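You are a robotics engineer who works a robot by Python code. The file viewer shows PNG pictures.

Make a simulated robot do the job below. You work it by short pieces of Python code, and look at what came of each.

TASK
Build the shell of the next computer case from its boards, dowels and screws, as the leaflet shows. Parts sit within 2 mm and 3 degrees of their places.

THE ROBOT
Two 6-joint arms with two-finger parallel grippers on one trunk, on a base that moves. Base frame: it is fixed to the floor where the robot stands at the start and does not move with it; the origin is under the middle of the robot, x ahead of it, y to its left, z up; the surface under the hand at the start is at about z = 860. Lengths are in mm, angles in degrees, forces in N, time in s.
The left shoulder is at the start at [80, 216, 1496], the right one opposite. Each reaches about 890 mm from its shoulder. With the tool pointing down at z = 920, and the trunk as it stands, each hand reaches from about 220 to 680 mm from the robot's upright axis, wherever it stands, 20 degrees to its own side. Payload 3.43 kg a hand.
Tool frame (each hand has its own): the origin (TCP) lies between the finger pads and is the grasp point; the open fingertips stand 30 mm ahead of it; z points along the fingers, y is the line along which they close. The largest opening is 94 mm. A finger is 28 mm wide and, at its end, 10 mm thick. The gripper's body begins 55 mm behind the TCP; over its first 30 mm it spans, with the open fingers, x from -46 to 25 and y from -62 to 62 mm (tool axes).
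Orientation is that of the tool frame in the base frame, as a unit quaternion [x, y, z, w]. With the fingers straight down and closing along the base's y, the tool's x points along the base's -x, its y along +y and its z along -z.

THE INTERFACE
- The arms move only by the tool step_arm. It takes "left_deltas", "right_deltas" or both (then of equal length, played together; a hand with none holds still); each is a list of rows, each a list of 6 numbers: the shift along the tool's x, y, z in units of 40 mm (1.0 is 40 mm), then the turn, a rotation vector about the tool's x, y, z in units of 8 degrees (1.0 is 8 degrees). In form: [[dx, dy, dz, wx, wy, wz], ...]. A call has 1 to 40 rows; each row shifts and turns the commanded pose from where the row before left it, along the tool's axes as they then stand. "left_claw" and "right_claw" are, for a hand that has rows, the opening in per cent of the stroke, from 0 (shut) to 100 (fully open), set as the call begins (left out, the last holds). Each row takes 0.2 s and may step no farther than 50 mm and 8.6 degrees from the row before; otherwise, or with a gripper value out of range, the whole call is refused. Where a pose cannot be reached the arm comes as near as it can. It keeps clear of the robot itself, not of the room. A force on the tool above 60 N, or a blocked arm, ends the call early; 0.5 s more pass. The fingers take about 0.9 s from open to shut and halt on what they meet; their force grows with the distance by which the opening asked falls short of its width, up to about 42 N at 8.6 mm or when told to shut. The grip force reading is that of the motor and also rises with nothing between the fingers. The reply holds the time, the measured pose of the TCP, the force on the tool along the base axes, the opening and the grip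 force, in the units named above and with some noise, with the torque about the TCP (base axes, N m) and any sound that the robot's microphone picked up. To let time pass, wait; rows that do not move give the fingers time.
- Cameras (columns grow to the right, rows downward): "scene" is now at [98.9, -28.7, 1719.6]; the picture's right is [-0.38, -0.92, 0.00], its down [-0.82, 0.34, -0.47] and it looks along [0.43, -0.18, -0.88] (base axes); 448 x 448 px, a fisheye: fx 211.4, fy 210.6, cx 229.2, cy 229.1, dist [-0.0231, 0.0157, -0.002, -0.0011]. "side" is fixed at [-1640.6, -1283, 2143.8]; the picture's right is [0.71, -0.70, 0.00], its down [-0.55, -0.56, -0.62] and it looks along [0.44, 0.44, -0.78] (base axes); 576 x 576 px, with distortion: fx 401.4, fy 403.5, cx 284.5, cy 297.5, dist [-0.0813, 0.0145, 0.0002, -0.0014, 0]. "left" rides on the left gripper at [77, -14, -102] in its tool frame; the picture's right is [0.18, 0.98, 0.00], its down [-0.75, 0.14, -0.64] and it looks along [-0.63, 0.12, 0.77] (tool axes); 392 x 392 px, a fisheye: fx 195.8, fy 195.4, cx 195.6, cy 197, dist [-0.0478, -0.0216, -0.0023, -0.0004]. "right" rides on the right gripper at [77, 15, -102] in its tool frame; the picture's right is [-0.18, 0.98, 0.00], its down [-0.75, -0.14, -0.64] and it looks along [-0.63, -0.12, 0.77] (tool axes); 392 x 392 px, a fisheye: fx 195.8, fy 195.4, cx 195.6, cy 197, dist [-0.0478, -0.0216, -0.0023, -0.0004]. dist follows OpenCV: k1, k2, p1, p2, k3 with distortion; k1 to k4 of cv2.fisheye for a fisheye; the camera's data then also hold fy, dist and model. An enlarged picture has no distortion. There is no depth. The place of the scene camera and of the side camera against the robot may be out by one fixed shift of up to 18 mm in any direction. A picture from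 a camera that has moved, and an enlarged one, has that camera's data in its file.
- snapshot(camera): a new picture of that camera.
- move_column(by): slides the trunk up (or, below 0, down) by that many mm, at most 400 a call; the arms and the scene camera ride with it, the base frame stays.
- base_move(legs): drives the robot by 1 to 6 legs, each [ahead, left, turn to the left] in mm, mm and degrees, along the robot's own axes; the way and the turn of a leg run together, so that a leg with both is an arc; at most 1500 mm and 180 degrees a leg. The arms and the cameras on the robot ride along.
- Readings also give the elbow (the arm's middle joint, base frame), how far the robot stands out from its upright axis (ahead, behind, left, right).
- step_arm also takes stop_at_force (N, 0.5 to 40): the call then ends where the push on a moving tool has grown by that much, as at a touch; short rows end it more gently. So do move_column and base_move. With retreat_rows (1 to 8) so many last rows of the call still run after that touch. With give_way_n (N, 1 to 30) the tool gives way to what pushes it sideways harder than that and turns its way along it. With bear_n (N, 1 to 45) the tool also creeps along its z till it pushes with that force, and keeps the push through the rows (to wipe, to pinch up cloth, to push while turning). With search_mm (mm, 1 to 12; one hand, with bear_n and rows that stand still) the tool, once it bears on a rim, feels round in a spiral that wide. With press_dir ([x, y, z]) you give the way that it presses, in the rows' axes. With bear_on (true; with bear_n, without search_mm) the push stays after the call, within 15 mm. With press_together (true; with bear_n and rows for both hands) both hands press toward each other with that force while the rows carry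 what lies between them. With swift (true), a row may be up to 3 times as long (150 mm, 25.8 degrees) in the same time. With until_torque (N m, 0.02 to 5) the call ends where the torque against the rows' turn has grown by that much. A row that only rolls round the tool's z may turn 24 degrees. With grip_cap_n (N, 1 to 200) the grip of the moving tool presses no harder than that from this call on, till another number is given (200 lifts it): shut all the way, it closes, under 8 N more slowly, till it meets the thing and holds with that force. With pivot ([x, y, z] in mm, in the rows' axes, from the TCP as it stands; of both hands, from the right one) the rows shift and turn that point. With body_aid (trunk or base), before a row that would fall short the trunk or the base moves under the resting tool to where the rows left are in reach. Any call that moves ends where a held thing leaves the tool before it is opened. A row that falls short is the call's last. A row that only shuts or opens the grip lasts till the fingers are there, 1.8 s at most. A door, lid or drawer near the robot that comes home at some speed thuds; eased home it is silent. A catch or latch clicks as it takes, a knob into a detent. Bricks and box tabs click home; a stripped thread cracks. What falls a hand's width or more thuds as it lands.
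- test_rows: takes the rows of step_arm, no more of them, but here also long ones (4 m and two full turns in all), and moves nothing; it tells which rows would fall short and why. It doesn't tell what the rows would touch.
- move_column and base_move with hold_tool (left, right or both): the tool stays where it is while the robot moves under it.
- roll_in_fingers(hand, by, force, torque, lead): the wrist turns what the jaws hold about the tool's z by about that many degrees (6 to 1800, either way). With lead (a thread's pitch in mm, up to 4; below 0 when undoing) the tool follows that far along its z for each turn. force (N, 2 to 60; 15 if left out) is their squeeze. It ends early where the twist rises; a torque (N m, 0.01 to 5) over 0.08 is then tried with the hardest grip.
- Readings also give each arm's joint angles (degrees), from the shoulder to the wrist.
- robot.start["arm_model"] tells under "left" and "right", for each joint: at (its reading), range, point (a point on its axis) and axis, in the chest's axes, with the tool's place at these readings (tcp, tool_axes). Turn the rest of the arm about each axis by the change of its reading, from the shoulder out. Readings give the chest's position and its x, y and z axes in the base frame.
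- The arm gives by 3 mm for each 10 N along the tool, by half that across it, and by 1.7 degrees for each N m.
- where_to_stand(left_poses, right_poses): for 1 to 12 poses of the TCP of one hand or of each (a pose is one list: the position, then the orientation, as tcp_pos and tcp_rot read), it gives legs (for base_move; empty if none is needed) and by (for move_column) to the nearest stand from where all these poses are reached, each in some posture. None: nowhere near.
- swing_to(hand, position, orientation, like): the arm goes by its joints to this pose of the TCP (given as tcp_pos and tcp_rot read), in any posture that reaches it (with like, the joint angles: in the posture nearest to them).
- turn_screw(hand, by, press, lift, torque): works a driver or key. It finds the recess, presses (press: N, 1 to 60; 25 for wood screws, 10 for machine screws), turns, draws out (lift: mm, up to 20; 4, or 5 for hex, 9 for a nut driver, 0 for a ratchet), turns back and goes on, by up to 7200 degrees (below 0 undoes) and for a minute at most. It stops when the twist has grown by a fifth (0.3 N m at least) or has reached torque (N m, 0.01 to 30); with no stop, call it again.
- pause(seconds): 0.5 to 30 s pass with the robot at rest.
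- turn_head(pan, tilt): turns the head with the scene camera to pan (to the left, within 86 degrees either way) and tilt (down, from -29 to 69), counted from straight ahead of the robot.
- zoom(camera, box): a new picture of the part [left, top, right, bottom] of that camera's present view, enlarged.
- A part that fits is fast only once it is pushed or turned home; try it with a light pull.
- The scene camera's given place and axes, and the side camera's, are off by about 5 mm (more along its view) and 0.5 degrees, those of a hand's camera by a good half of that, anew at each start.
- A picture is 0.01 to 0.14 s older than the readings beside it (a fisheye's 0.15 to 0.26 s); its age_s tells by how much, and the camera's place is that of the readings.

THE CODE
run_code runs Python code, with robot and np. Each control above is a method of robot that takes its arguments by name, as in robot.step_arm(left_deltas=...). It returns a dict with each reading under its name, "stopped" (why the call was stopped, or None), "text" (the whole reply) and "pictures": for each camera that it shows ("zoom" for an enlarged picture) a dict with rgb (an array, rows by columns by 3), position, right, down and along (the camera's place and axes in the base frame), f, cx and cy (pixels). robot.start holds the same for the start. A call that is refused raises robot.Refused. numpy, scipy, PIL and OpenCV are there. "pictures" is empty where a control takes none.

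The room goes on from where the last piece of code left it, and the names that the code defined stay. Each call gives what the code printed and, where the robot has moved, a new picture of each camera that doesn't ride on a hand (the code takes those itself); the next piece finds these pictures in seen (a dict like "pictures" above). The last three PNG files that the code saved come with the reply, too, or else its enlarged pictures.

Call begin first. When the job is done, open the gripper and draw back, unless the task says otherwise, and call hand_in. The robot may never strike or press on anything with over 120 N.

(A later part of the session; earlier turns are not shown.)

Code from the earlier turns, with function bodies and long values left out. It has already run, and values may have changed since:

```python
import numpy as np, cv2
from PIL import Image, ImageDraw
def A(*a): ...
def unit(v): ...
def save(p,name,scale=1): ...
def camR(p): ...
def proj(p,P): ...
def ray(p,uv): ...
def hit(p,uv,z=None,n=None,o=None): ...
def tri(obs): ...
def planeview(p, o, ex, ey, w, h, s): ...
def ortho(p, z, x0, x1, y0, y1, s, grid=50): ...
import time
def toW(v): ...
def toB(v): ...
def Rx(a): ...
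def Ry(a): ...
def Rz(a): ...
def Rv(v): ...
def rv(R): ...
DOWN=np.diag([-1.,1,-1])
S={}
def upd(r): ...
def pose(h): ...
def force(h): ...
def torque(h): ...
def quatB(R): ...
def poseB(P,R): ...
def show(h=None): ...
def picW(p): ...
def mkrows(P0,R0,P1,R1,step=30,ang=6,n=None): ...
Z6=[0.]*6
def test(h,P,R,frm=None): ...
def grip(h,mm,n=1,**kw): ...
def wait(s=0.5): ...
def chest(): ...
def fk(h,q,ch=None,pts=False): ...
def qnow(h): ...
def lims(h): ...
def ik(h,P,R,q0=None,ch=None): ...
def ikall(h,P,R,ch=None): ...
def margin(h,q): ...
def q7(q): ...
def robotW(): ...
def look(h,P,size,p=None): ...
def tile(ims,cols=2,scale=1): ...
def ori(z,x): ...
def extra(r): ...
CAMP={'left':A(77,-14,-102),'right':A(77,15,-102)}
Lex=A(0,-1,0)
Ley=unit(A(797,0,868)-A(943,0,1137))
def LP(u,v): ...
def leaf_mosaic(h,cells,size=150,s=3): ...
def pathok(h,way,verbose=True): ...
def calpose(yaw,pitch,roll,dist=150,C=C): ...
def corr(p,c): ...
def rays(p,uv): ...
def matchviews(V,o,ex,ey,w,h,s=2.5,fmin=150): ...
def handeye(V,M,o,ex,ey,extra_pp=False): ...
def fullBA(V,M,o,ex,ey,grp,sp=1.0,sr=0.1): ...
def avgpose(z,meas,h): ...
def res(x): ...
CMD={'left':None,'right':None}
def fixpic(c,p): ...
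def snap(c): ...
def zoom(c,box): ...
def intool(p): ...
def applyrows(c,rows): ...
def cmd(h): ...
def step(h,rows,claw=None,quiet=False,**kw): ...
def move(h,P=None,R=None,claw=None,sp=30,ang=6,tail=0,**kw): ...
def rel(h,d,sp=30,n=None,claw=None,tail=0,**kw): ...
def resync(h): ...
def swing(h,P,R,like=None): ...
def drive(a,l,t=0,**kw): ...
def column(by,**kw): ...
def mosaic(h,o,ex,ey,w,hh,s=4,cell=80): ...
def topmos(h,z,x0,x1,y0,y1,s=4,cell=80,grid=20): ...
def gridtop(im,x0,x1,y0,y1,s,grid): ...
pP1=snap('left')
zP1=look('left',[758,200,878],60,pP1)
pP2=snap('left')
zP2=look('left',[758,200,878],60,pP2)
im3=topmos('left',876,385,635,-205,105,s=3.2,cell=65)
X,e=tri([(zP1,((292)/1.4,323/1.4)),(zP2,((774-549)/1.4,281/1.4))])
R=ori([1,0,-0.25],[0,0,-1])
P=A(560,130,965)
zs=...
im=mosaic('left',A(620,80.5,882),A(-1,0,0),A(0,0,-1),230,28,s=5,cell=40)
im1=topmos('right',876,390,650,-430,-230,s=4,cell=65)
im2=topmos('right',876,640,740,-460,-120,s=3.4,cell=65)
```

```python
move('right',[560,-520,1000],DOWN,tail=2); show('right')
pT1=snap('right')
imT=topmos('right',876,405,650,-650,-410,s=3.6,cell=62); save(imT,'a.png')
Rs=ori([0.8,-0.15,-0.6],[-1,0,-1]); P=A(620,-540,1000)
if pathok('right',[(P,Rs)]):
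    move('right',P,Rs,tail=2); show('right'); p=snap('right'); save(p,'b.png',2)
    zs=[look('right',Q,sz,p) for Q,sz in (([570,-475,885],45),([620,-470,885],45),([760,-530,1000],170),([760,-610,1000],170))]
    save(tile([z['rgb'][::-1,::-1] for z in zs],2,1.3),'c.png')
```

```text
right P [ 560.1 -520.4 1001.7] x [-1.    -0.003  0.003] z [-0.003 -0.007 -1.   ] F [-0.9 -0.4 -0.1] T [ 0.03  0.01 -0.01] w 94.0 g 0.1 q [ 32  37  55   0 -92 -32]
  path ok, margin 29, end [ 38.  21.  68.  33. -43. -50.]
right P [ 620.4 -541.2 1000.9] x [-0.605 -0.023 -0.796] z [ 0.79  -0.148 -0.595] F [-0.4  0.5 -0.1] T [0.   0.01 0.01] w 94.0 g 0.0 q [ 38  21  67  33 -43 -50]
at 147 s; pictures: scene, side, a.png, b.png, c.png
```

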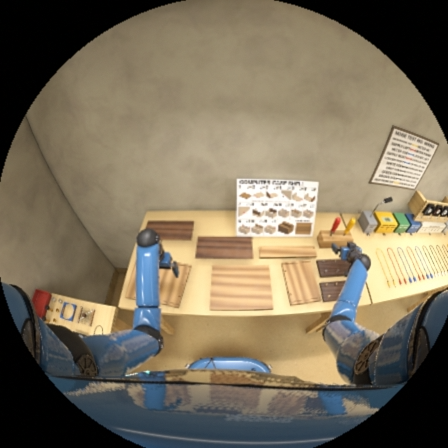

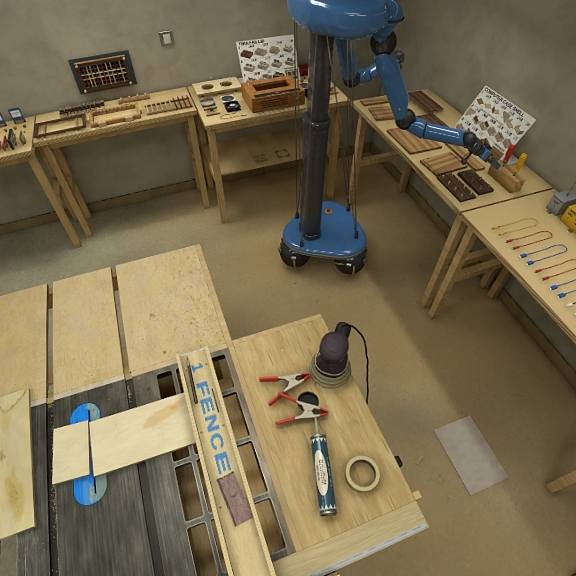

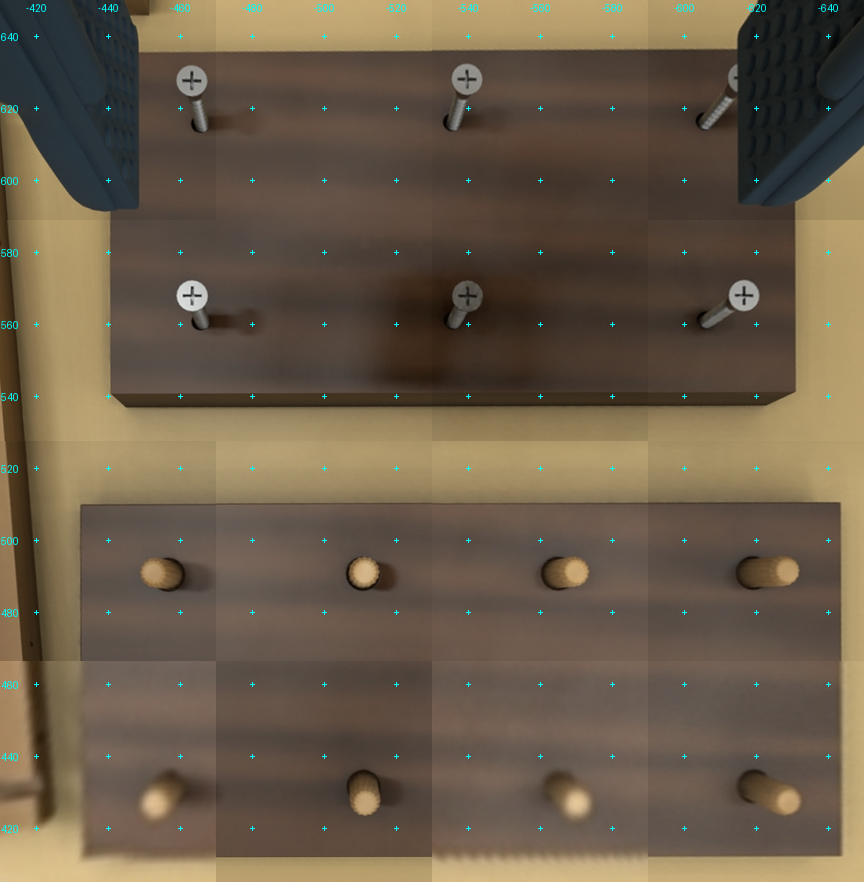

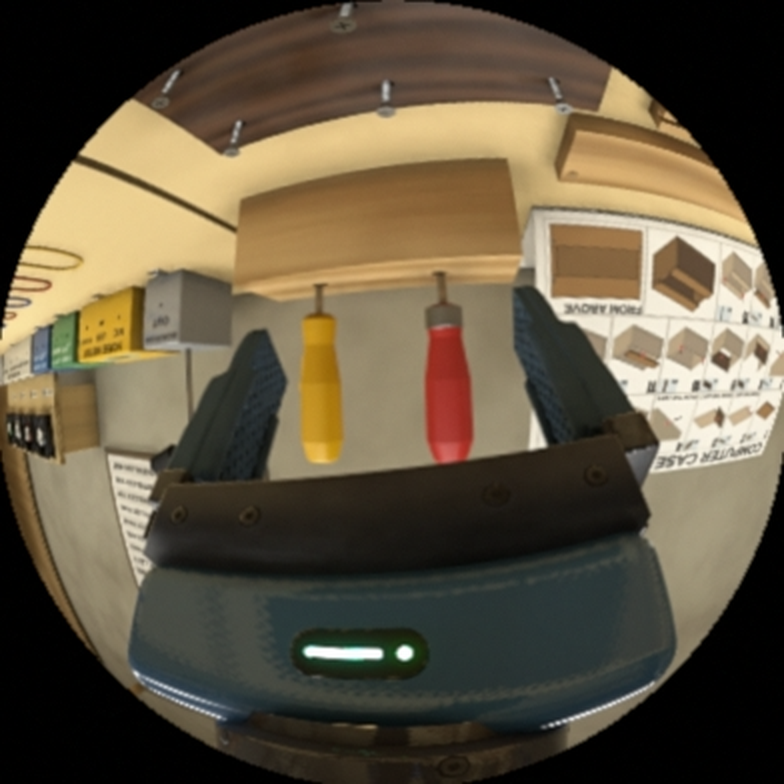

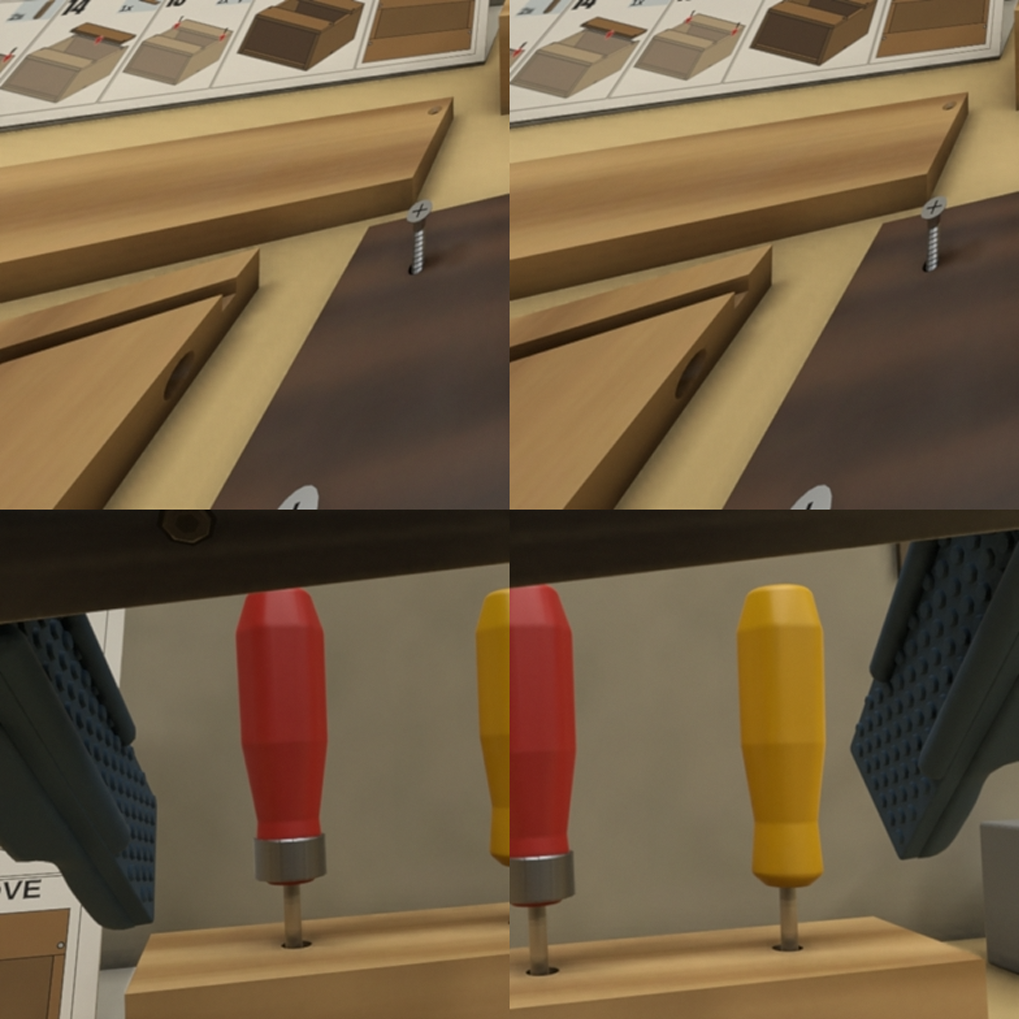

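```python
pD1=snap('right'); zD1=look('right',[760,-530,990],150,pD1); zD1y=look('right',[760,-610,990],150,pD1)
move('right',[600,-400,1020],ori([0.8,-0.45,-0.5],[-1,0,-1]),tail=2)
pD2=snap('right'); zD2=look('right',[760,-530,990],150,pD2)
save(tile([zD1,zD2],2,1.5),'a.png')
move('right',[520,-200,1000],DOWN,tail=2)
Rl=ori([0,-1,-0.35],[0,0,1])
P=A(530,-10,990)
if pathok('left',[(A(530,100,1010),Rl),(P,Rl)]):
    move('left',[530,100,1010],Rl); move('left',P,Rl,tail=2); show()
    save(snap('left'),'b.png',2)
```

```text
path fails near [ 509.  212. 1011.] [   8.   20.   82.   19. -115.   22.] 5.2
at 152 s; pictures: scene, side, a.png
```

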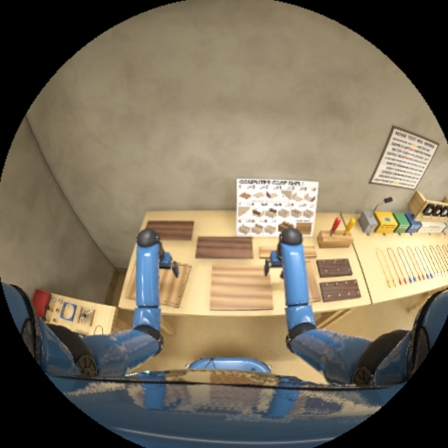

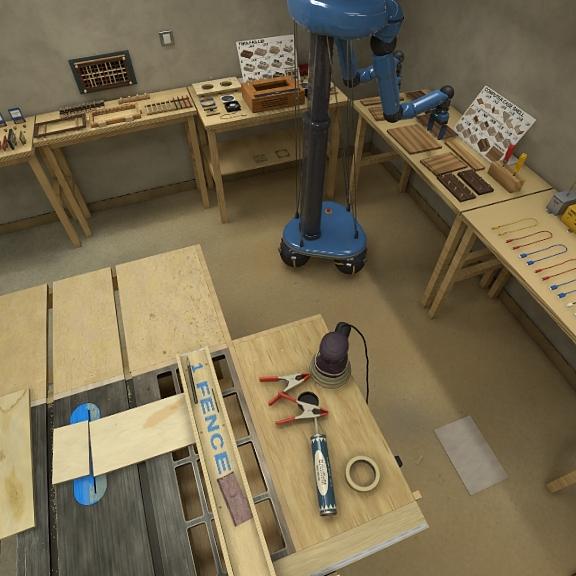

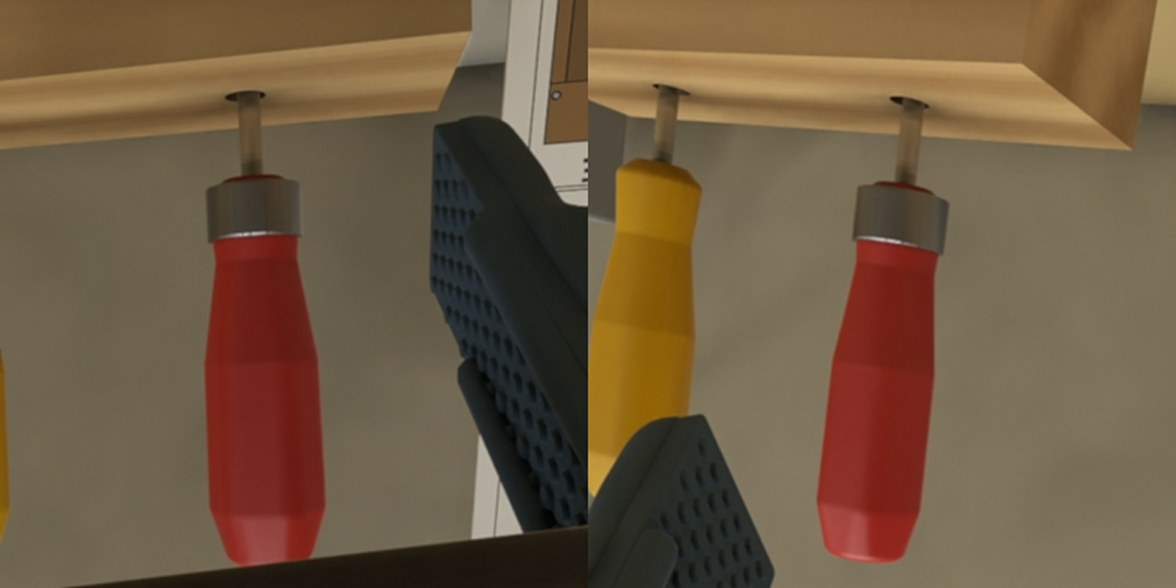

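```python
for nm,a,b in (('hole',(245,96),(910,102)),('shaft at collar',(252,177),(905,183)),('top',(268,562),(864,558)),('upper shoulder',(267,508),(868,506)),('lower shoulder',(261,360),(883,365))):
    print(nm,tri([(zD1,np.array(a)/1.5),(zD2,(np.array(b)-[588,0])/1.5)]))
Rl=ori([0.25,-1,-0.25],[0,0,-1]); P=A(500,-10,1050)
if pathok('left',[(A(520,150,1020),ori([0.5,-0.5,-1],[-1,0,0])),(P,Rl)]):
    move('left',A(520,150,1020),ori([0.5,-0.5,-1],[-1,0,0])); move('left',P,Rl,tail=2); show()
    save(snap('left'),'b.png',2)
    Pr,Rr=pose('right')
    im=mosaic('left',Pr+Rr@A(120,0,-230),-Rr[:,0],Rr[:,2],200,280,s=3,cell=70); save(im,'c.png')
```

```text
hole (array([ 753.72, -534.27,  931.43]), array([1.15, 1.15]))
shaft at collar (array([ 754.47, -533.09,  952.65]), array([1.44, 1.44]))
top (array([ 755.83, -531.92, 1058.31]), array([1.4, 1.4]))
upper shoulder (array([ 754.04, -531.62, 1042.78]), array([1.49, 1.49]))
lower shoulder (array([ 753.31, -532.04, 1002.24]), array([1.34, 1.34]))
  path ok, margin 13, end [ -5.   3.  87.  76. -72. -86.]
left P [ 499.1  -10.5 1051.3] x [-0.057  0.23  -0.971] z [ 0.237 -0.942 -0.237] F [0.2 0.7 0.3] T [ 0.    0.   -0.02] w 94.0 g 0.0 q [ -5   3  88  75 -72 -85]
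right P [ 517.7 -201.4  999.7] x [-1.    -0.005  0.003] z [-0.003 -0.005 -1.   ] F [-0.2  0.4 -0.1] T [ 0.    0.   -0.01] w 94.0 g 0.1 q [  -2   14   92    0 -106    2]
at 157 s; pictures: scene, side, b.png, c.png
```

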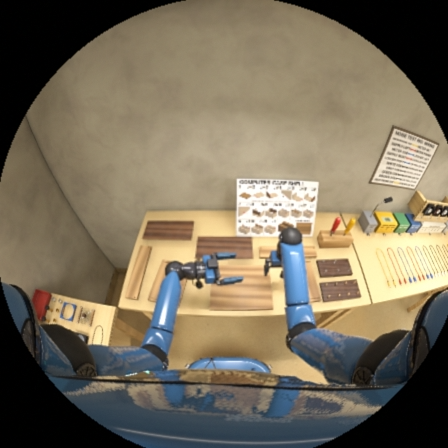

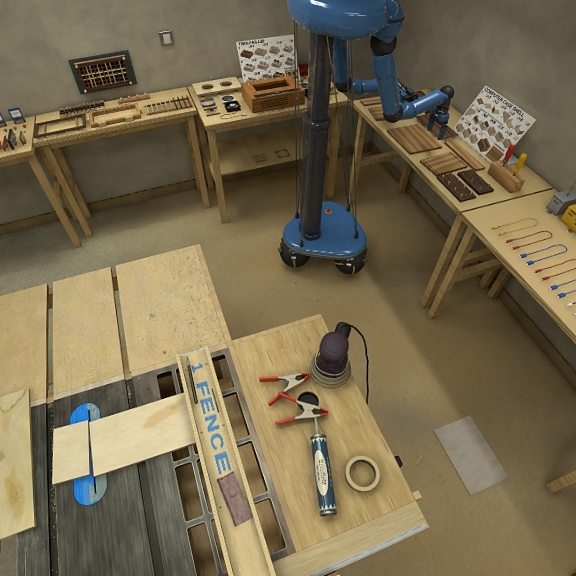

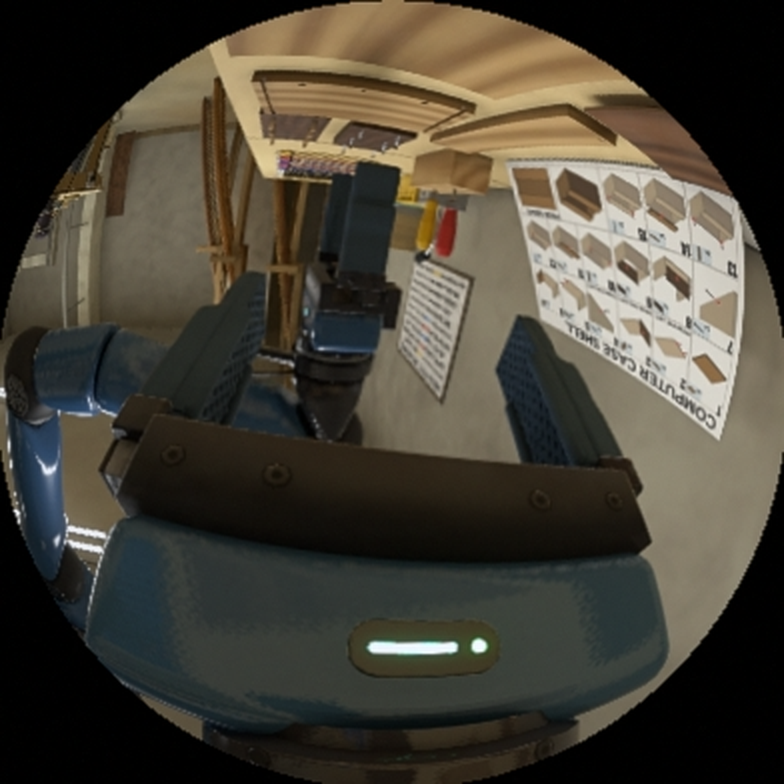

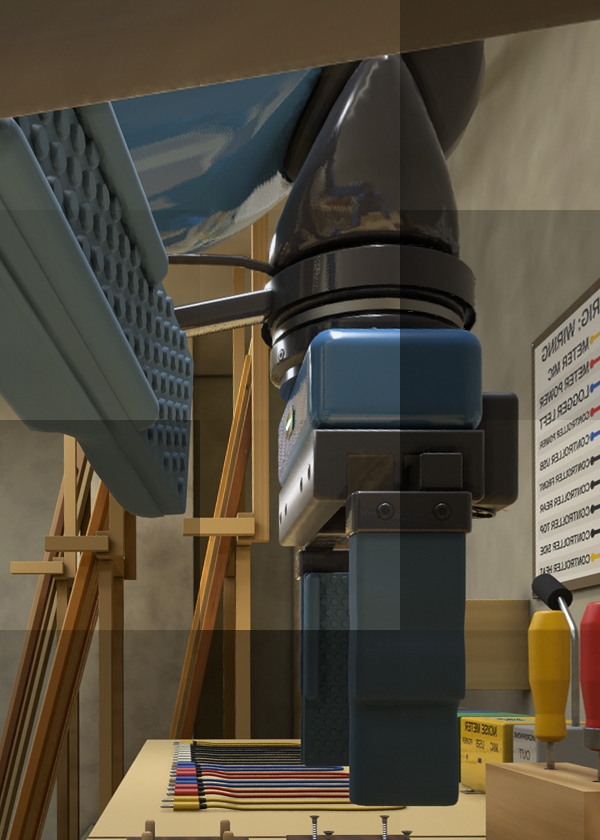

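```python
move('left',[500,30,1050])
move('right',[545,-220,1000],Rz(90)@DOWN,tail=2); Pr,Rr=pose('right'); print(Rr.round(2))
snap('left')
def gridim(im,u0,v0,s,g=20,su=1):
    im=Image.fromarray(im); d=ImageDraw.Draw(im); col=(0,255,255)
    for v in np.arange(np.ceil(v0/g)*g,v0+im.height/s,g):
        d.text((1,(v-v0)*s-5),'%d'%v,fill=col)
        for u in np.arange(np.ceil(u0/g)*g,u0+im.width/s,g):
            a,b=(u-u0)*s,(v-v0)*s; d.line([(a-2,b),(a+2,b)],fill=col); d.line([(a,b-2),(a,b+2)],fill=col)
    for u in np.arange(np.ceil(u0/g)*g,u0+im.width/s,g): d.text(((u-u0)*s-8,2),'%d'%(su*u),fill=col)
    return np.array(im)
im=mosaic('left',Pr+Rr@A(-14,-100,-200),Rr[:,1],Rr[:,2],200,240,s=3,cell=70); a=gridim(im,-100,-200,3)
move('right',[500,-220,1000],Rz(160)@DOWN,tail=2); Pr,Rr=pose('right')
im=mosaic('left',Pr+Rr@A(-70,10,-200),Rr[:,0],Rr[:,2],200,240,s=3,cell=70); b=gridim(im,-70,-200,3)
save(tile([a,b],2),'a.png'); show()
```

```text
off target left [0.1 0.6 3.7] [ 0.2  0.  -0. ]
[[ 0.01 -1.   -0.  ]
 [-1.   -0.01 -0.  ]
 [ 0.    0.   -1.  ]]
left P [ 500.3   30.9 1053.3] x [-0.059  0.233 -0.971] z [ 0.238 -0.941 -0.24 ] F [ 0.5 -0.4  0. ] T [-0.04  0.01  0.  ] w 94.0 g 0.0 q [  1   2  88  76 -78 -86]
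right P [ 500.  -222.6 1001. ] x [ 0.941 -0.339 -0.002] z [-0.002 -0.    -1.   ] F [-0.7  0.  -0.4] T [-0.03  0.03 -0.05] w 94.0 g 0.0 q [   1   11   96    0 -107 -161]
at 164 s; pictures: scene, side, a.png
```

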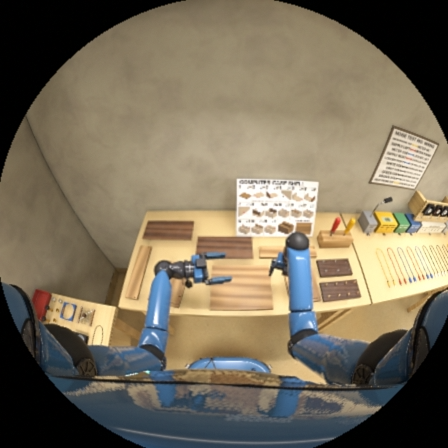

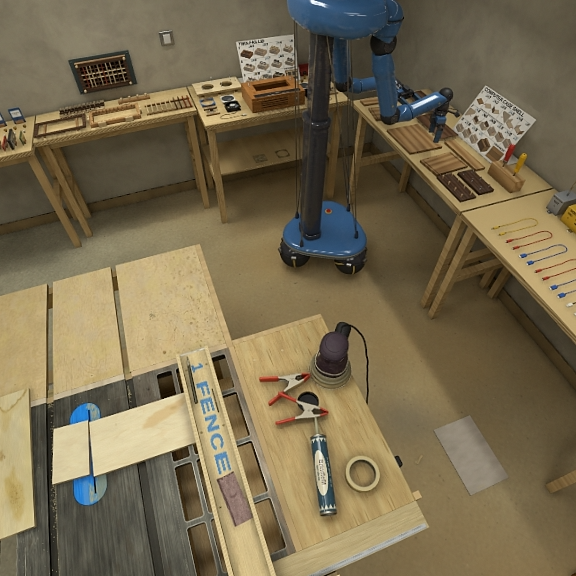

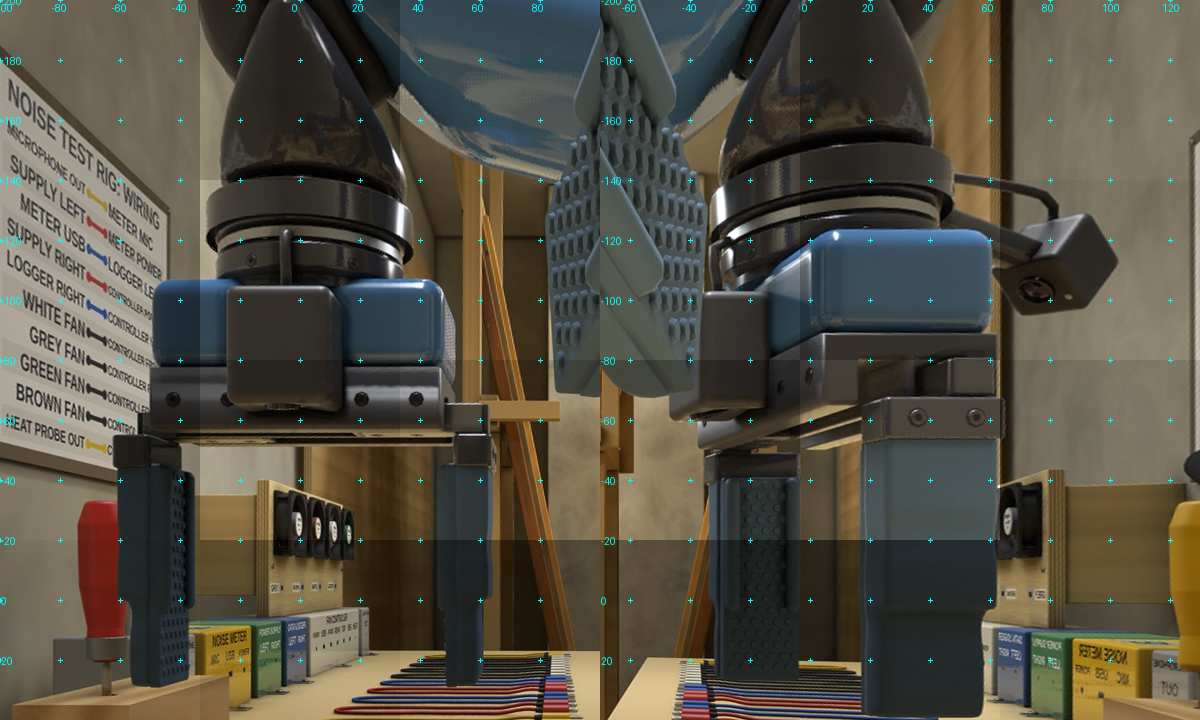

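```python
lib10 = r'''
def boxpts(lo,hi,g=12):
    ax=[np.linspace(l,h,max(2,int(np.ceil((h-l)/g))+1)) for l,h in zip(lo,hi)]
    P=np.array(np.meshgrid(*ax)).reshape(3,-1).T
    m=((P==np.array(lo))|(P==np.array(hi))).any(1); return P[m]
def handpts(h,w):
    sy=15 if h=='right' else -14; o={}
    o['tips']=np.vstack([boxpts((-14,w/2,0),(14,w/2+10,30),7),boxpts((-14,-w/2-10,0),(14,-w/2,30),7)])
    o['fingers']=np.vstack([boxpts((-15,w/2,-55),(15,w/2+15,0),8),boxpts((-15,-w/2-15,-55),(15,-w/2,0),8)])
    o['body']=np.vstack([boxpts((-25,-62,-85),(25,62,-55)),boxpts((-27,-51,-108),(27,51,-85)),boxpts((-46,-20,-103),(-25,20,-56))])
    o['camera']=np.vstack([boxpts((62,sy-20,-134),(106,sy+20,-88)),boxpts((30,sy-12,-142),(80,sy+8,-110))])
    a=np.linspace(0,2*np.pi,16,endpoint=False)
    o['wrist']=np.array([[38*np.cos(t),38*np.sin(t),z] for t in a for z in np.linspace(-190,-108,6)])
    return o
OB={}
def setbox(n,c,size,yaw=0,R=None): OB[n]=(np.array(c,float),np.array(size,float)/2,Rz(yaw) if R is None else R)
def sdf(P,b):
    q=np.abs((P-b[0])@b[2])-b[1]; return np.linalg.norm(np.maximum(q,0),axis=1)+np.minimum(q.max(1),0)
def clear(h,P,R,w=94,q=None,ch=None,held=None,skip=(),lim=25):
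    parts={k:(v@R.T+P,0) for k,v in handpts(h,w).items()}
    if held is not None: parts['held']=(held@R.T+P,0)
    parts['ball']=((P-205*R[:,2])[None],52)
    if q is not None:
        pts=fk(h,q,ch,True)[2]; t=np.linspace(0,1,8)[:,None]
        parts['forearm']=(pts[3]+(pts[4]-pts[3])*t,55); parts['elbow']=(pts[2]+(pts[3]-pts[2])*t,70)
    out={}
    for k,(pp,r) in parts.items():
        for n,b in OB.items():
            if n in skip: continue
            d=sdf(pp,b).min()-r
            if d<lim: out[k+'-'+n]=round(float(d),1)
    return out
def check(h,way,w=None,held=None,skip=(),lim=15,verbose=True,q0=None,start=None,ch=None):
    P0,R0=start or cmd(h); q=qnow(h) if q0 is None else q0; worst=999; cl={}; w=S[h+'_width'] if w is None else w
    for P1,R1 in way:
        P1=np.array(P1,float); wv=rv(R0.T@R1); n=max(1,int(np.ceil(max(np.linalg.norm(P1-P0)/25,np.linalg.norm(wv)/8))))
        for i in range(1,n+1):
            P=P0+(P1-P0)*i/n; R=R0@Rv(wv*i/n)
            q,e=ik(h,P,R,q,ch); worst=min(worst,margin(h,q))
            if e>1.5:
                if verbose: print('  path fails near',P.round(0),q.round(0),round(e,1))
                return False
            for k,v in clear(h,P,R,w,q,ch,held,skip,lim).items(): cl[k]=min(v,cl.get(k,99))
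        P0,R0=P1,R1
    if verbose: print('  %s path margin %.0f, end'%(h,worst),q.round(0),cl)
    return not cl or min(cl.values())>0
def go(h,way,w=None,held=None,skip=(),claw=None,sp=30,ang=6,tail=1,**kw):
    if w is None and claw is not None: w=claw*0.94
    if not check(h,way,w,held,skip): raise RuntimeError('path not clear')
    P0,R0=cmd(h); rows=[]
    for P1,R1 in way:
        rows+=mkrows(P0,R0,P1,R1,sp,ang); P0,R0=np.array(P1,float),R1
    rows+=[Z6]*tail
    for i in range(0,len(rows),40):
        r=step(h,rows[i:i+40],claw,**kw)
        if r['stopped'] or 'out of reach' in r['text']:
            show(h); raise RuntimeError('stopped')
    return r
def chestat(x,y,hd,z=1495): return A(x,y,z),Rz(hd)
'''
open('lib10.py','w').write(lib10); exec(lib10)
setbox('table',[700,-100,840],[656,1200,40])
setbox('base',[504.7,-54.3,868],[220,270,15]); setbox('sideL',[514.7,270.8,868],[220,150,15],-9.2); setbox('sideR',[523.5,-336.8,868],[220,150,15],-4.5)
setbox('railL',[565,441.5,868],[300,65,15],-1.5); setbox('railR',[690,-299,868],[65,300,15])
setbox('panelN',[715,24,870],[135,282,19]); setbox('panelF',[824,335,870],[135,282,19])
setbox('dowels',[461,-538,877],[98,212,34]); setbox('screws',[589,-536,878],[96,192,36])
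setbox('block',[754,-570,896],[66,190,72]); setbox('red',[754,-533,995],[28,28,128]); setbox('yellow',[754,-613,995],[28,28,128])
setbox('leaflet',LP(215,155),[440,320,6],R=np.array([Lex,Ley,np.cross(Lex,Ley)]).T)
go('right',[([450,-300,980],DOWN)])
go('left',[([520,200,1010],ori([0.3,-0.3,-1],[-1,0,0])),([420,240,980],DOWN)])
a=topmos('left',860.5,350,420,130,400,s=4,cell=70); b=topmos('right',860.5,350,420,-440,-170,s=4,cell=70)
save(tile([a,b],1),'a.png')
```

```text
right path margin 8, end [  13.    4.  101.    0. -105.  -13.] {}
  left path margin 9, end [   4.   -2.  108.    0. -106.   -4.] {}
at 174 s; pictures: scene, side, a.png
```

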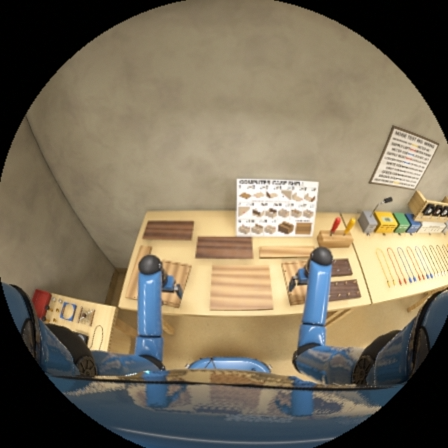

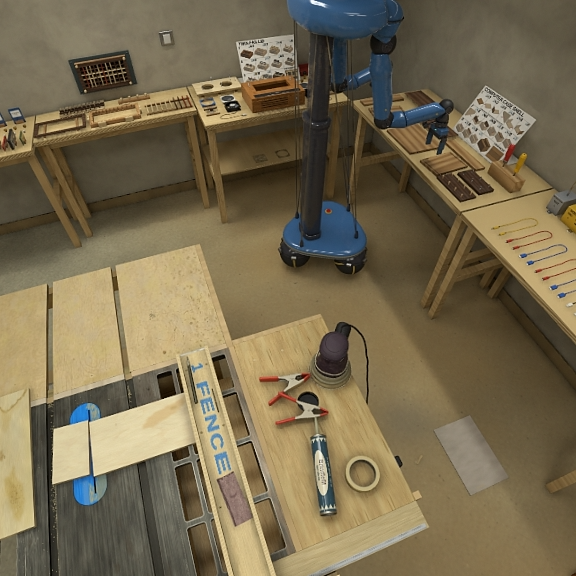

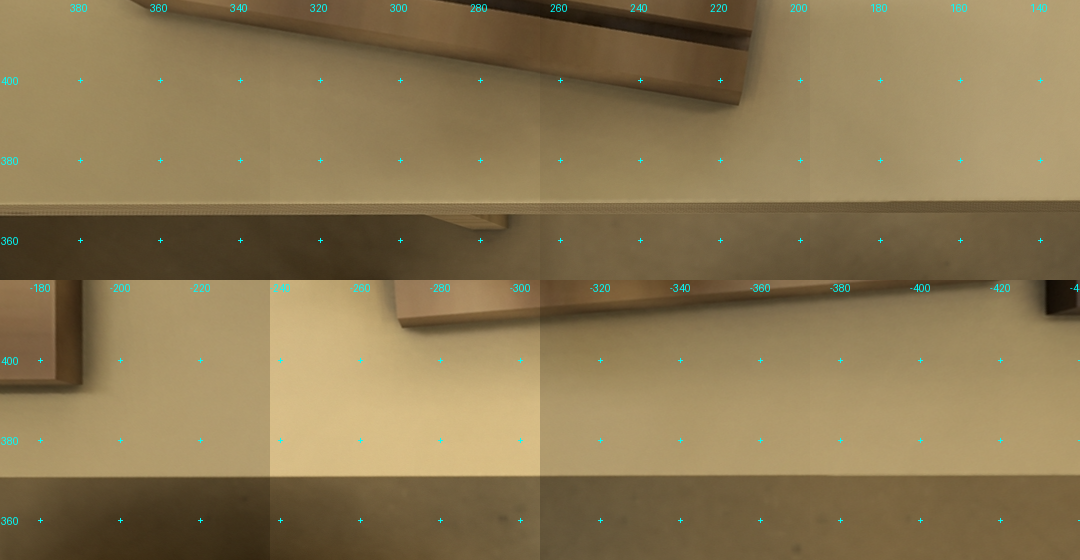

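```python
setbox('table',[700,-100,840.5],[660,1200,40])
UP=A(0,0,1)
def hookpose(edgept,d,xside,beta=5.2,ztop=875.5):
    # edgept: point on the far edge; d: direction of the push to be backed. finger A behind the edge, B on top
    d=unit(d); b=np.radians(beta); z=-d*np.sin(b)-UP*np.cos(b); n=-d*np.cos(b)+UP*np.sin(b)
    lat=np.cross(UP,d); R=ori(z,lat*xside)
    tipA=A(edgept[0],edgept[1],ztop-94*np.sin(b))
    return tipA+47*n-30*z,R
def stance_search(poses,xs,ys,hs,zs,top=6):
    out=[]
    for x in xs:
      for y in ys:
        for hd in hs:
          for z in zs:
            ch=chestat(x,y,hd,z); m=999; qs={}
            for h,P,R,q0 in poses:
                q,e=ik(h,P,R,qs.get(h,q0) if q0 is None else q0,ch); qs[h]=q
                if e>1: m=-1; break
                m=min(m,margin(h,q),q[2]-15)
            if m>0: out.append((round(m),x,y,hd,z))
    out.sort(reverse=True); return out[:top]
d=unit([1,-1,0]); lat=np.cross(UP,d); C=A(411,-45,868); E=C-135*d; F=C+135*d
Rh=ori(d,UP)
poses=[('left',E+60*lat-50*d,Rh,[0,0,80,60,-50,90]),('left',E-60*lat-50*d,Rh,None),('left',E-200*d+A(25,0,0),Rh,None)]
poses+=[('right',*hookpose(F+60*lat,d,-1),[0,30,60,0,-90,0]),('right',*hookpose(F-60*lat,d,-1),None)]
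t=time.time(); print(stance_search(poses,[-300,-220,-140],[0,150,300],[-20,0,20],[1300,1400,1490],12)); print(time.time()-t)
```

```text
[(13, -220, 0, 20, 1400), (12, -140, 0, 0, 1400), (11, -220, 150, 20, 1400), (6, -140, 0, 20, 1400)]
12.510660886764526
at 174 s; pictures: none, as the robot has not moved
```

```python
t=time.time(); res_=stance_search(poses,[-220,-170,-120,-70],[-150,-75,0,75],[0,15,30,45],[1350,1400,1450],8); print(res_,time.time()-t)
m,x,y,hd,z=res_[0]
for h,P,R,q0 in poses: print(h,[q.round(0) for q in ikall(h,P,R,chestat(x,y,hd,z))])
save(zoom('side',[250,0,450,290]),'a.png',1.5)
```

```text
[(18, -170, 0, 15, 1450), (16, -120, -75, 15, 1450), (15, -120, 0, 15, 1450), (15, -170, 75, 15, 1450), (14, -120, -150, 15, 1450), (13, -70, -75, 15, 1450), (13, -70, -150, 30, 1450), (12, -70, 0, 15, 1450)] 29.225430488586426
left [array([  -7.,   12.,   37.,  -63.,   63., -138.]), array([ -7.,  12.,  37., 117., -63.,  43.])]
left [array([ -25.,   -4.,   58.,  -50.,   49., -142.]), array([-25.,  -4.,  58., 130., -49.,  38.])]
left [array([  13.,   -6.,   60.,  -80.,   76., -128.]), array([ 13.,  -7.,  60., 100., -76.,  52.])]
right [array([  4.,  44.,  33.,   4., -80., -35.])]
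right [array([ 12.,  21.,  72.,   4., -97., -42.])]
at 174 s; pictures: a.png
```

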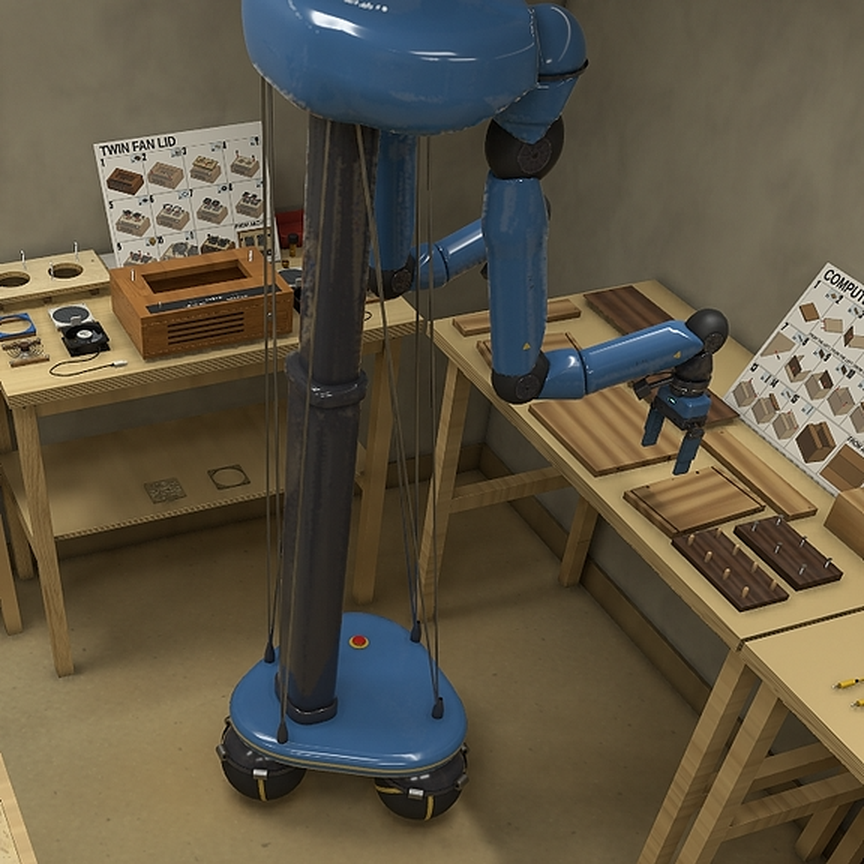

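```python
lib11 = r'''
def step2(rl,rr,lc=None,rc=None,**kw):
    n=max(len(rl),len(rr)); rl=rl+[Z6]*(n-len(rl)); rr=rr+[Z6]*(n-len(rr))
    a={}
    if lc is not None: a['left_claw']=float(lc)
    if rc is not None: a['right_claw']=float(rc)
    cl,cr=applyrows(cmd('left'),rl),applyrows(cmd('right'),rr)
    r=upd(robot.step_arm(left_deltas=rl,right_deltas=rr,**a,**kw)); e=extra(r)
    CMD['left'],CMD['right']=cl,cr
    if r['stopped'] or 'out of reach' in e: CMD['left']=CMD['right']=None
    if r['stopped'] or e: print('  [',r['stopped'],'|',e,']')
    return r
def move2(L,Rr,sp=20,ang=4,tail=0,**kw):
    n=max(len(mkrows(*cmd('left'),*L,sp,ang)),len(mkrows(*cmd('right'),*Rr,sp,ang)))
    return step2(mkrows(*cmd('left'),*L,n=n)+[Z6]*tail,mkrows(*cmd('right'),*Rr,n=n)+[Z6]*tail,**kw)
def mforce(h):
    return toW(S[h+'_mean force']) if S.get(h+'_mean force') is not None else force(h)
def upd(r):
    if 'left_tcp_pos' in r:
        S.pop('left_mean force',None); S.pop('right_mean force',None)
        S.update({k:v for k,v in r.items() if k!='pictures'})
    return r
def rigid(C0,C1,da,t,P,R):
    Q=Rz(da*t); C0=np.array(C0,float); C1=np.array(C1,float)
    return C0+(C1-C0)*t+Q@(np.array(P,float)-C0),Q@R
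'''
open('lib11.py','w').write(lib11); exec(lib11)
setbox('otherbench',[-250,850,800],[1230,620,700])
C0=A(504.7,-54.4,868)
PL=A(504.7,-54.4+135+10+6,894); PR=A(504.7,-54.4-135-10-6,894)
for h,P in (('left',PL),('right',PR)):
    check(h,[rigid(C0,A(411,-45,868),45,t,P,DOWN) for t in np.linspace(0,1,5)[1:]],w=0,skip=('base',),start=(P,DOWN),q0=ik(h,P,DOWN)[0])
go('left',[(PL+A(0,0,50),DOWN)],claw=0,w=94); go('right',[(PR+A(0,0,50),DOWN)],claw=0,w=94); show()
go('left',[(PL,DOWN)],sp=10,stop_at_force=6); go('right',[(PR,DOWN)],sp=10,stop_at_force=6); wait(); show()
save(tile([snap('left'),snap('right')],2,1.5),'a.png')
```

```text
left path margin 24, end [-34. -13. 103.   0. -90.  79.] {'tips-table': 3.5}
  right path margin 28, end [ -8.  15.  72.   0. -86. -37.] {'tips-table': 3.5}
  left path margin 10, end [-16.  14.  82.   0. -96.  16.] {}
  right path margin 11, end [ -1.  11.  86.   0. -97.   1.] {}
left P [504.1  99.6 946.2] x [-1.    -0.003  0.003] z [-0.003  0.005 -1.   ] F [-0.4 -0.1  0. ] T [-0.01 -0.    0.  ] w 0.2 g 32.3 q [-16  14  83   0 -97  16]
right P [ 505.4 -208.2  947.1] x [-1.    -0.003  0.003] z [-0.003 -0.003 -1.   ] F [ 0.9 -0.1 -0.2] T [ 0.02 -0.    0.01] w 0.1 g 33.1 q [ -1  11  87   0 -98   1]
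  left path margin 23, end [-16.  15.  72.  -0. -87.  16.] {'tips-base': 5.8, 'tips-table': 3.5}
  right path margin 21, end [ -1.  12.  76.   0. -88.   1.] {'tips-base': 6.1, 'tips-table': 3.5}
left P [504.5  96.7 897.3] x [-1.    -0.003  0.003] z [-0.003  0.005 -1.   ] F [-0.3 -0.3 -0.9] T [ 0.01 -0.   -0.01] w 0.2 g 32.6 q [-16  14  73   0 -88  16]
right P [ 501.6 -208.2  894.2] x [-1.    -0.003  0.004] z [-0.004 -0.001 -1.   ] F [-0.1 -0.5  0. ] T [-0.   -0.02 -0.04] w 0.1 g 32.6 q [ -1  11  77   0 -88   1]
at 183 s; pictures: scene, side, a.png
```

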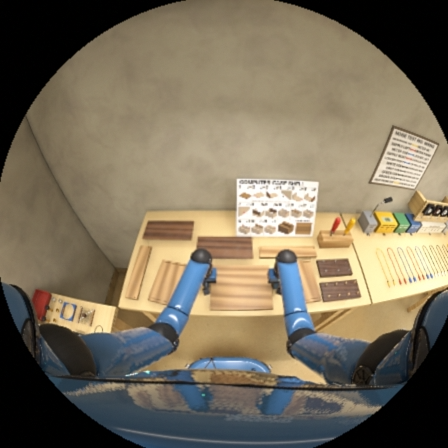

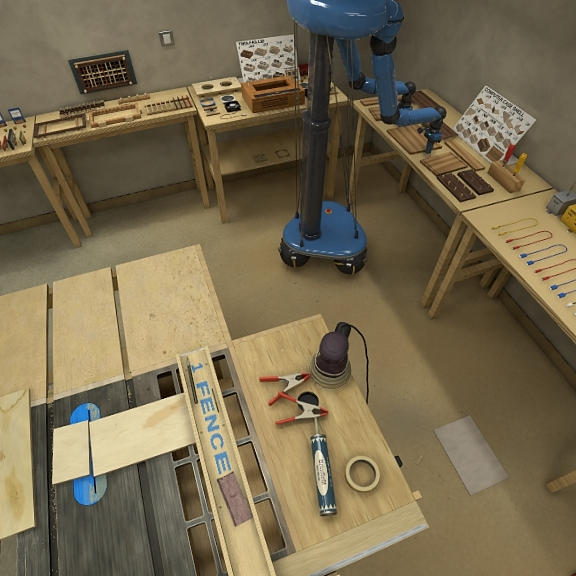

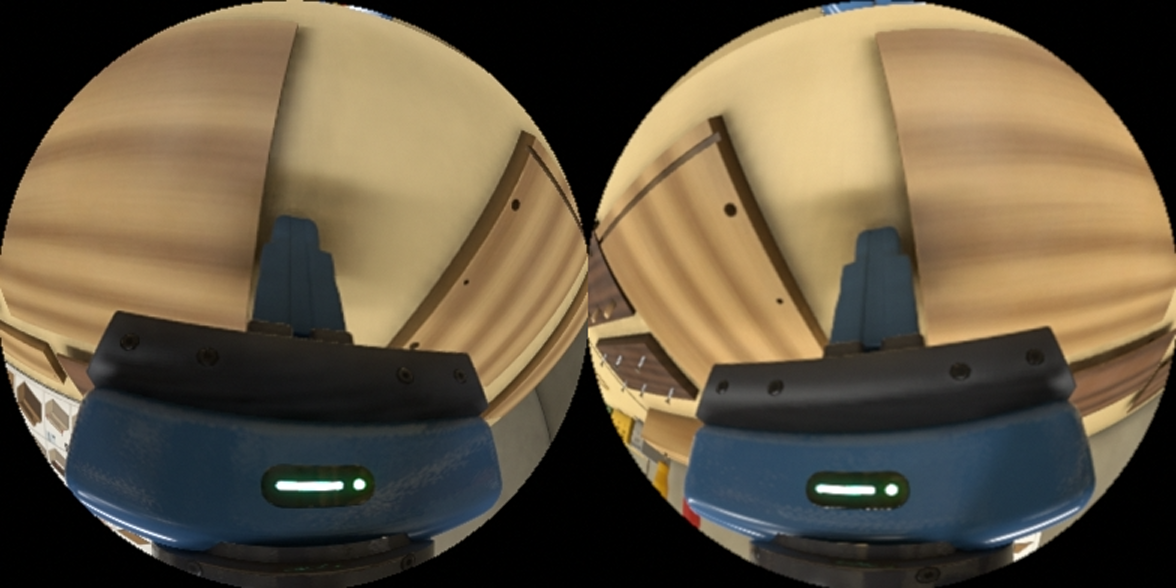

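```python
lib12 = r'''
NF={'left':0,'right':0}
def learn(h):
    # pull my idea of the commanded pose toward the readings (free air only)
    if CMD[h] is None: NF[h]=0; return
    if np.linalg.norm(force(h))>2.5+LOAD[h]: return
    NF[h]+=1; k=max(0.3,1/(NF[h]+1)); P,R=CMD[h]; Pm,Rm_=pose(h)
    CMD[h]=(P+k*(Pm-P),Rv(k*rv(Rm_@R.T))@R)
LOAD={'left':0,'right':0}
_go=go
def go(h,way,**kw):
    if CMD[h] is None: NF[h]=0
    r=_go(h,way,**kw); learn(h); return r
def touch(h,d,f=4,sp=1.0,**kw):
    r=rel(h,d,sp=sp,stop_at_force=f,quiet=True,**kw); print('  touch',h,r['stopped'],pose(h)[0].round(1),force(h).round(1),extra(r)); return r
'''
open('lib12.py','w').write(lib12); exec(lib12)
for h in ('left','right'):
    touch(h,[0,0,-10],4,sp=0.6); wait(); print(pose(h)[0],mforce(h),snap(h)['tcp'])
```

```text
touch left stopped in row 13 (left hand): the force on the tool changed by as much as was asked; the commanded pose now lies on the row's line, as far along as the tool got [504.6  96.9 890.4] [ 0.5 -0.2  0.7] stopped in row 13 (left hand): the force on the tool changed by as much as was asked; the commanded pose now lies on the row's line, as far along as the tool got
[504.63  96.92 890.4 ] [-0.15 -0.28  0.7 ] [504.01  96.9  890.53]
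  touch right stopped in row 13 (right hand): the force on the tool changed by as much as was asked; the commanded pose now lies on the row's line, as far along as the tool got [ 503.  -208.9  888.6] [-0.6 -0.8  0.4] stopped in row 13 (right hand): the force on the tool changed by as much as was asked; the commanded pose now lies on the row's line, as far along as the tool got
[ 503.01 -208.86  888.6 ] [-0.72  0.01  1.19] [ 504.03 -208.13  889.66]
at 190 s; pictures: scene, side
```

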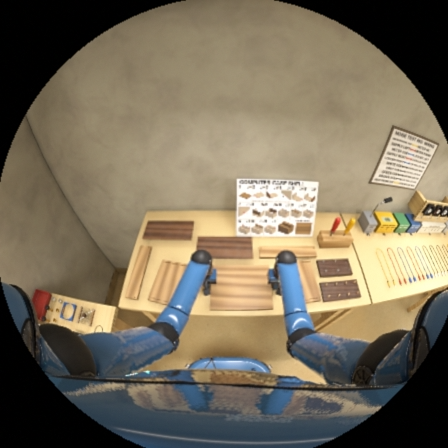

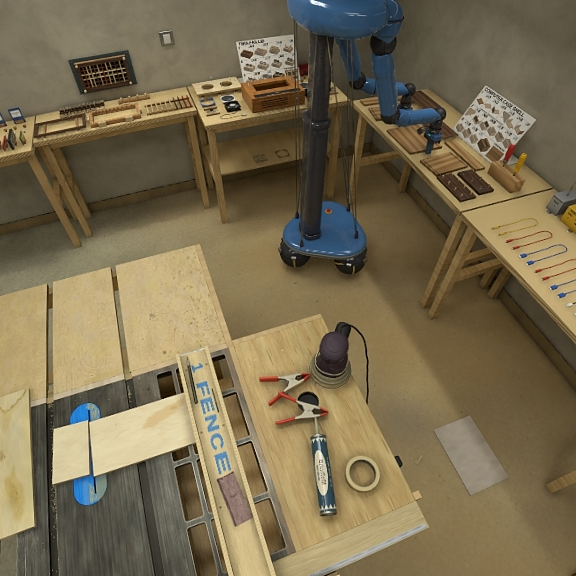

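```python
lib13 = r'''
def step(h,rows,claw=None,quiet=False,**kw):
    a={h+'_deltas':rows}
    if claw is not None: a[h+'_claw']=float(claw)
    c0=cmd(h); c=applyrows(c0,rows)
    r=upd(robot.step_arm(**a,**kw))
    e=extra(r); CMD[h]=c
    if r['stopped'] and "lies on the row's line" in r['stopped'] and not kw.get('retreat_rows'):
        import re
        k=int(re.search(r'row (\d+)',r['stopped']).group(1)); a0=applyrows(c0,rows[:k-1]); a1=applyrows(c0,rows[:k]); v=a1[0]-a0[0]
        if np.linalg.norm(v)>1e-6:
            v=unit(v); CMD[h]=(a0[0]+v*((pose(h)[0]-a0[0])@v),a1[1])
        else: CMD[h]=None
    elif r['stopped'] or 'out of reach' in e or any(k in kw for k in ('bear_n','give_way_n','pivot','search_mm','body_aid')): CMD[h]=None
    if (r['stopped'] or e) and not quiet: print('  [',e or r['stopped'],']')
    return r
def touch(h,d,f=4,sp=1.0,**kw):
    r=rel(h,d,sp=sp,stop_at_force=f,quiet=True,**kw); print('  touch',h,(r['stopped'] or 'NO STOP')[:18],pose(h)[0].round(1),force(h).round(1),extra(r).replace(r['stopped'] or '~','')); return r
def squeeze(d,f=8,maxit=14,st=1.0):
    # d: from the left hand toward the right hand
    d=unit(d)
    for i in range(maxit):
        fl,fr=-mforce('left')@d,mforce('right')@d; m=(fl+fr)/2
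        if abs(m-f)<0.3*f: break
        s=np.clip((f-m)/10,-st,st)
        move2((cmd('left')[0]+d*s,cmd('left')[1]),(cmd('right')[0]-d*s,cmd('right')[1]),tail=3)
    print('  squeeze',i,mforce('left').round(1),mforce('right').round(1),'gap %.1f'%((pose('right')[0]-pose('left')[0])@d))
'''
open('lib13.py','w').write(lib13); exec(lib13)
setbox('table',[700,-100,840],[660,1200,40])
CMD['left']=(A(504.5,97,890.3),pose('left')[1]); CMD['right']=(A(503.6,-208.3,889.6),pose('right')[1])
move2((A(504.7,94,894),DOWN),(A(504.7,-203,894),DOWN),tail=3); show()
squeeze([0,-1,0],8); show()
```

```text
left P [504.6  93.5 893.3] x [-1.    -0.003  0.003] z [-0.003  0.005 -1.   ] F [0.2 0.4 0.5] T [ 0.   -0.03  0.01] w 0.2 g 32.9 q [-16  15  72   0 -87  16]
right P [ 505.3 -201.2  893.5] x [-1.    -0.003  0.004] z [-0.004 -0.001 -1.   ] F [-0.7  0.1  0. ] T [ 0.   -0.01  0.01] w 0.1 g 32.4 q [ -2  12  76   0 -88   2]
  squeeze 9 [-0.3  6.2  1.5] [ 0.6 -6.4  0.2] gap 288.0
left P [504.2  89.7 894.3] x [-1.    -0.     0.003] z [-0.003  0.012 -1.   ] F [0.  6.3 1.3] T [ 0.15 -0.04 -0.01] w 0.2 g 32.6 q [-17  15  71   0 -87  17]
right P [ 504.6 -198.4  894.6] x [-1.    -0.001  0.001] z [-0.001 -0.004 -1.   ] F [ 0.5 -7.4  0. ] T [-0.13 -0.03  0.02] w 0.1 g 32.7 q [ -2  12  76   0 -88   2]
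at 199 s; pictures: scene, side
```

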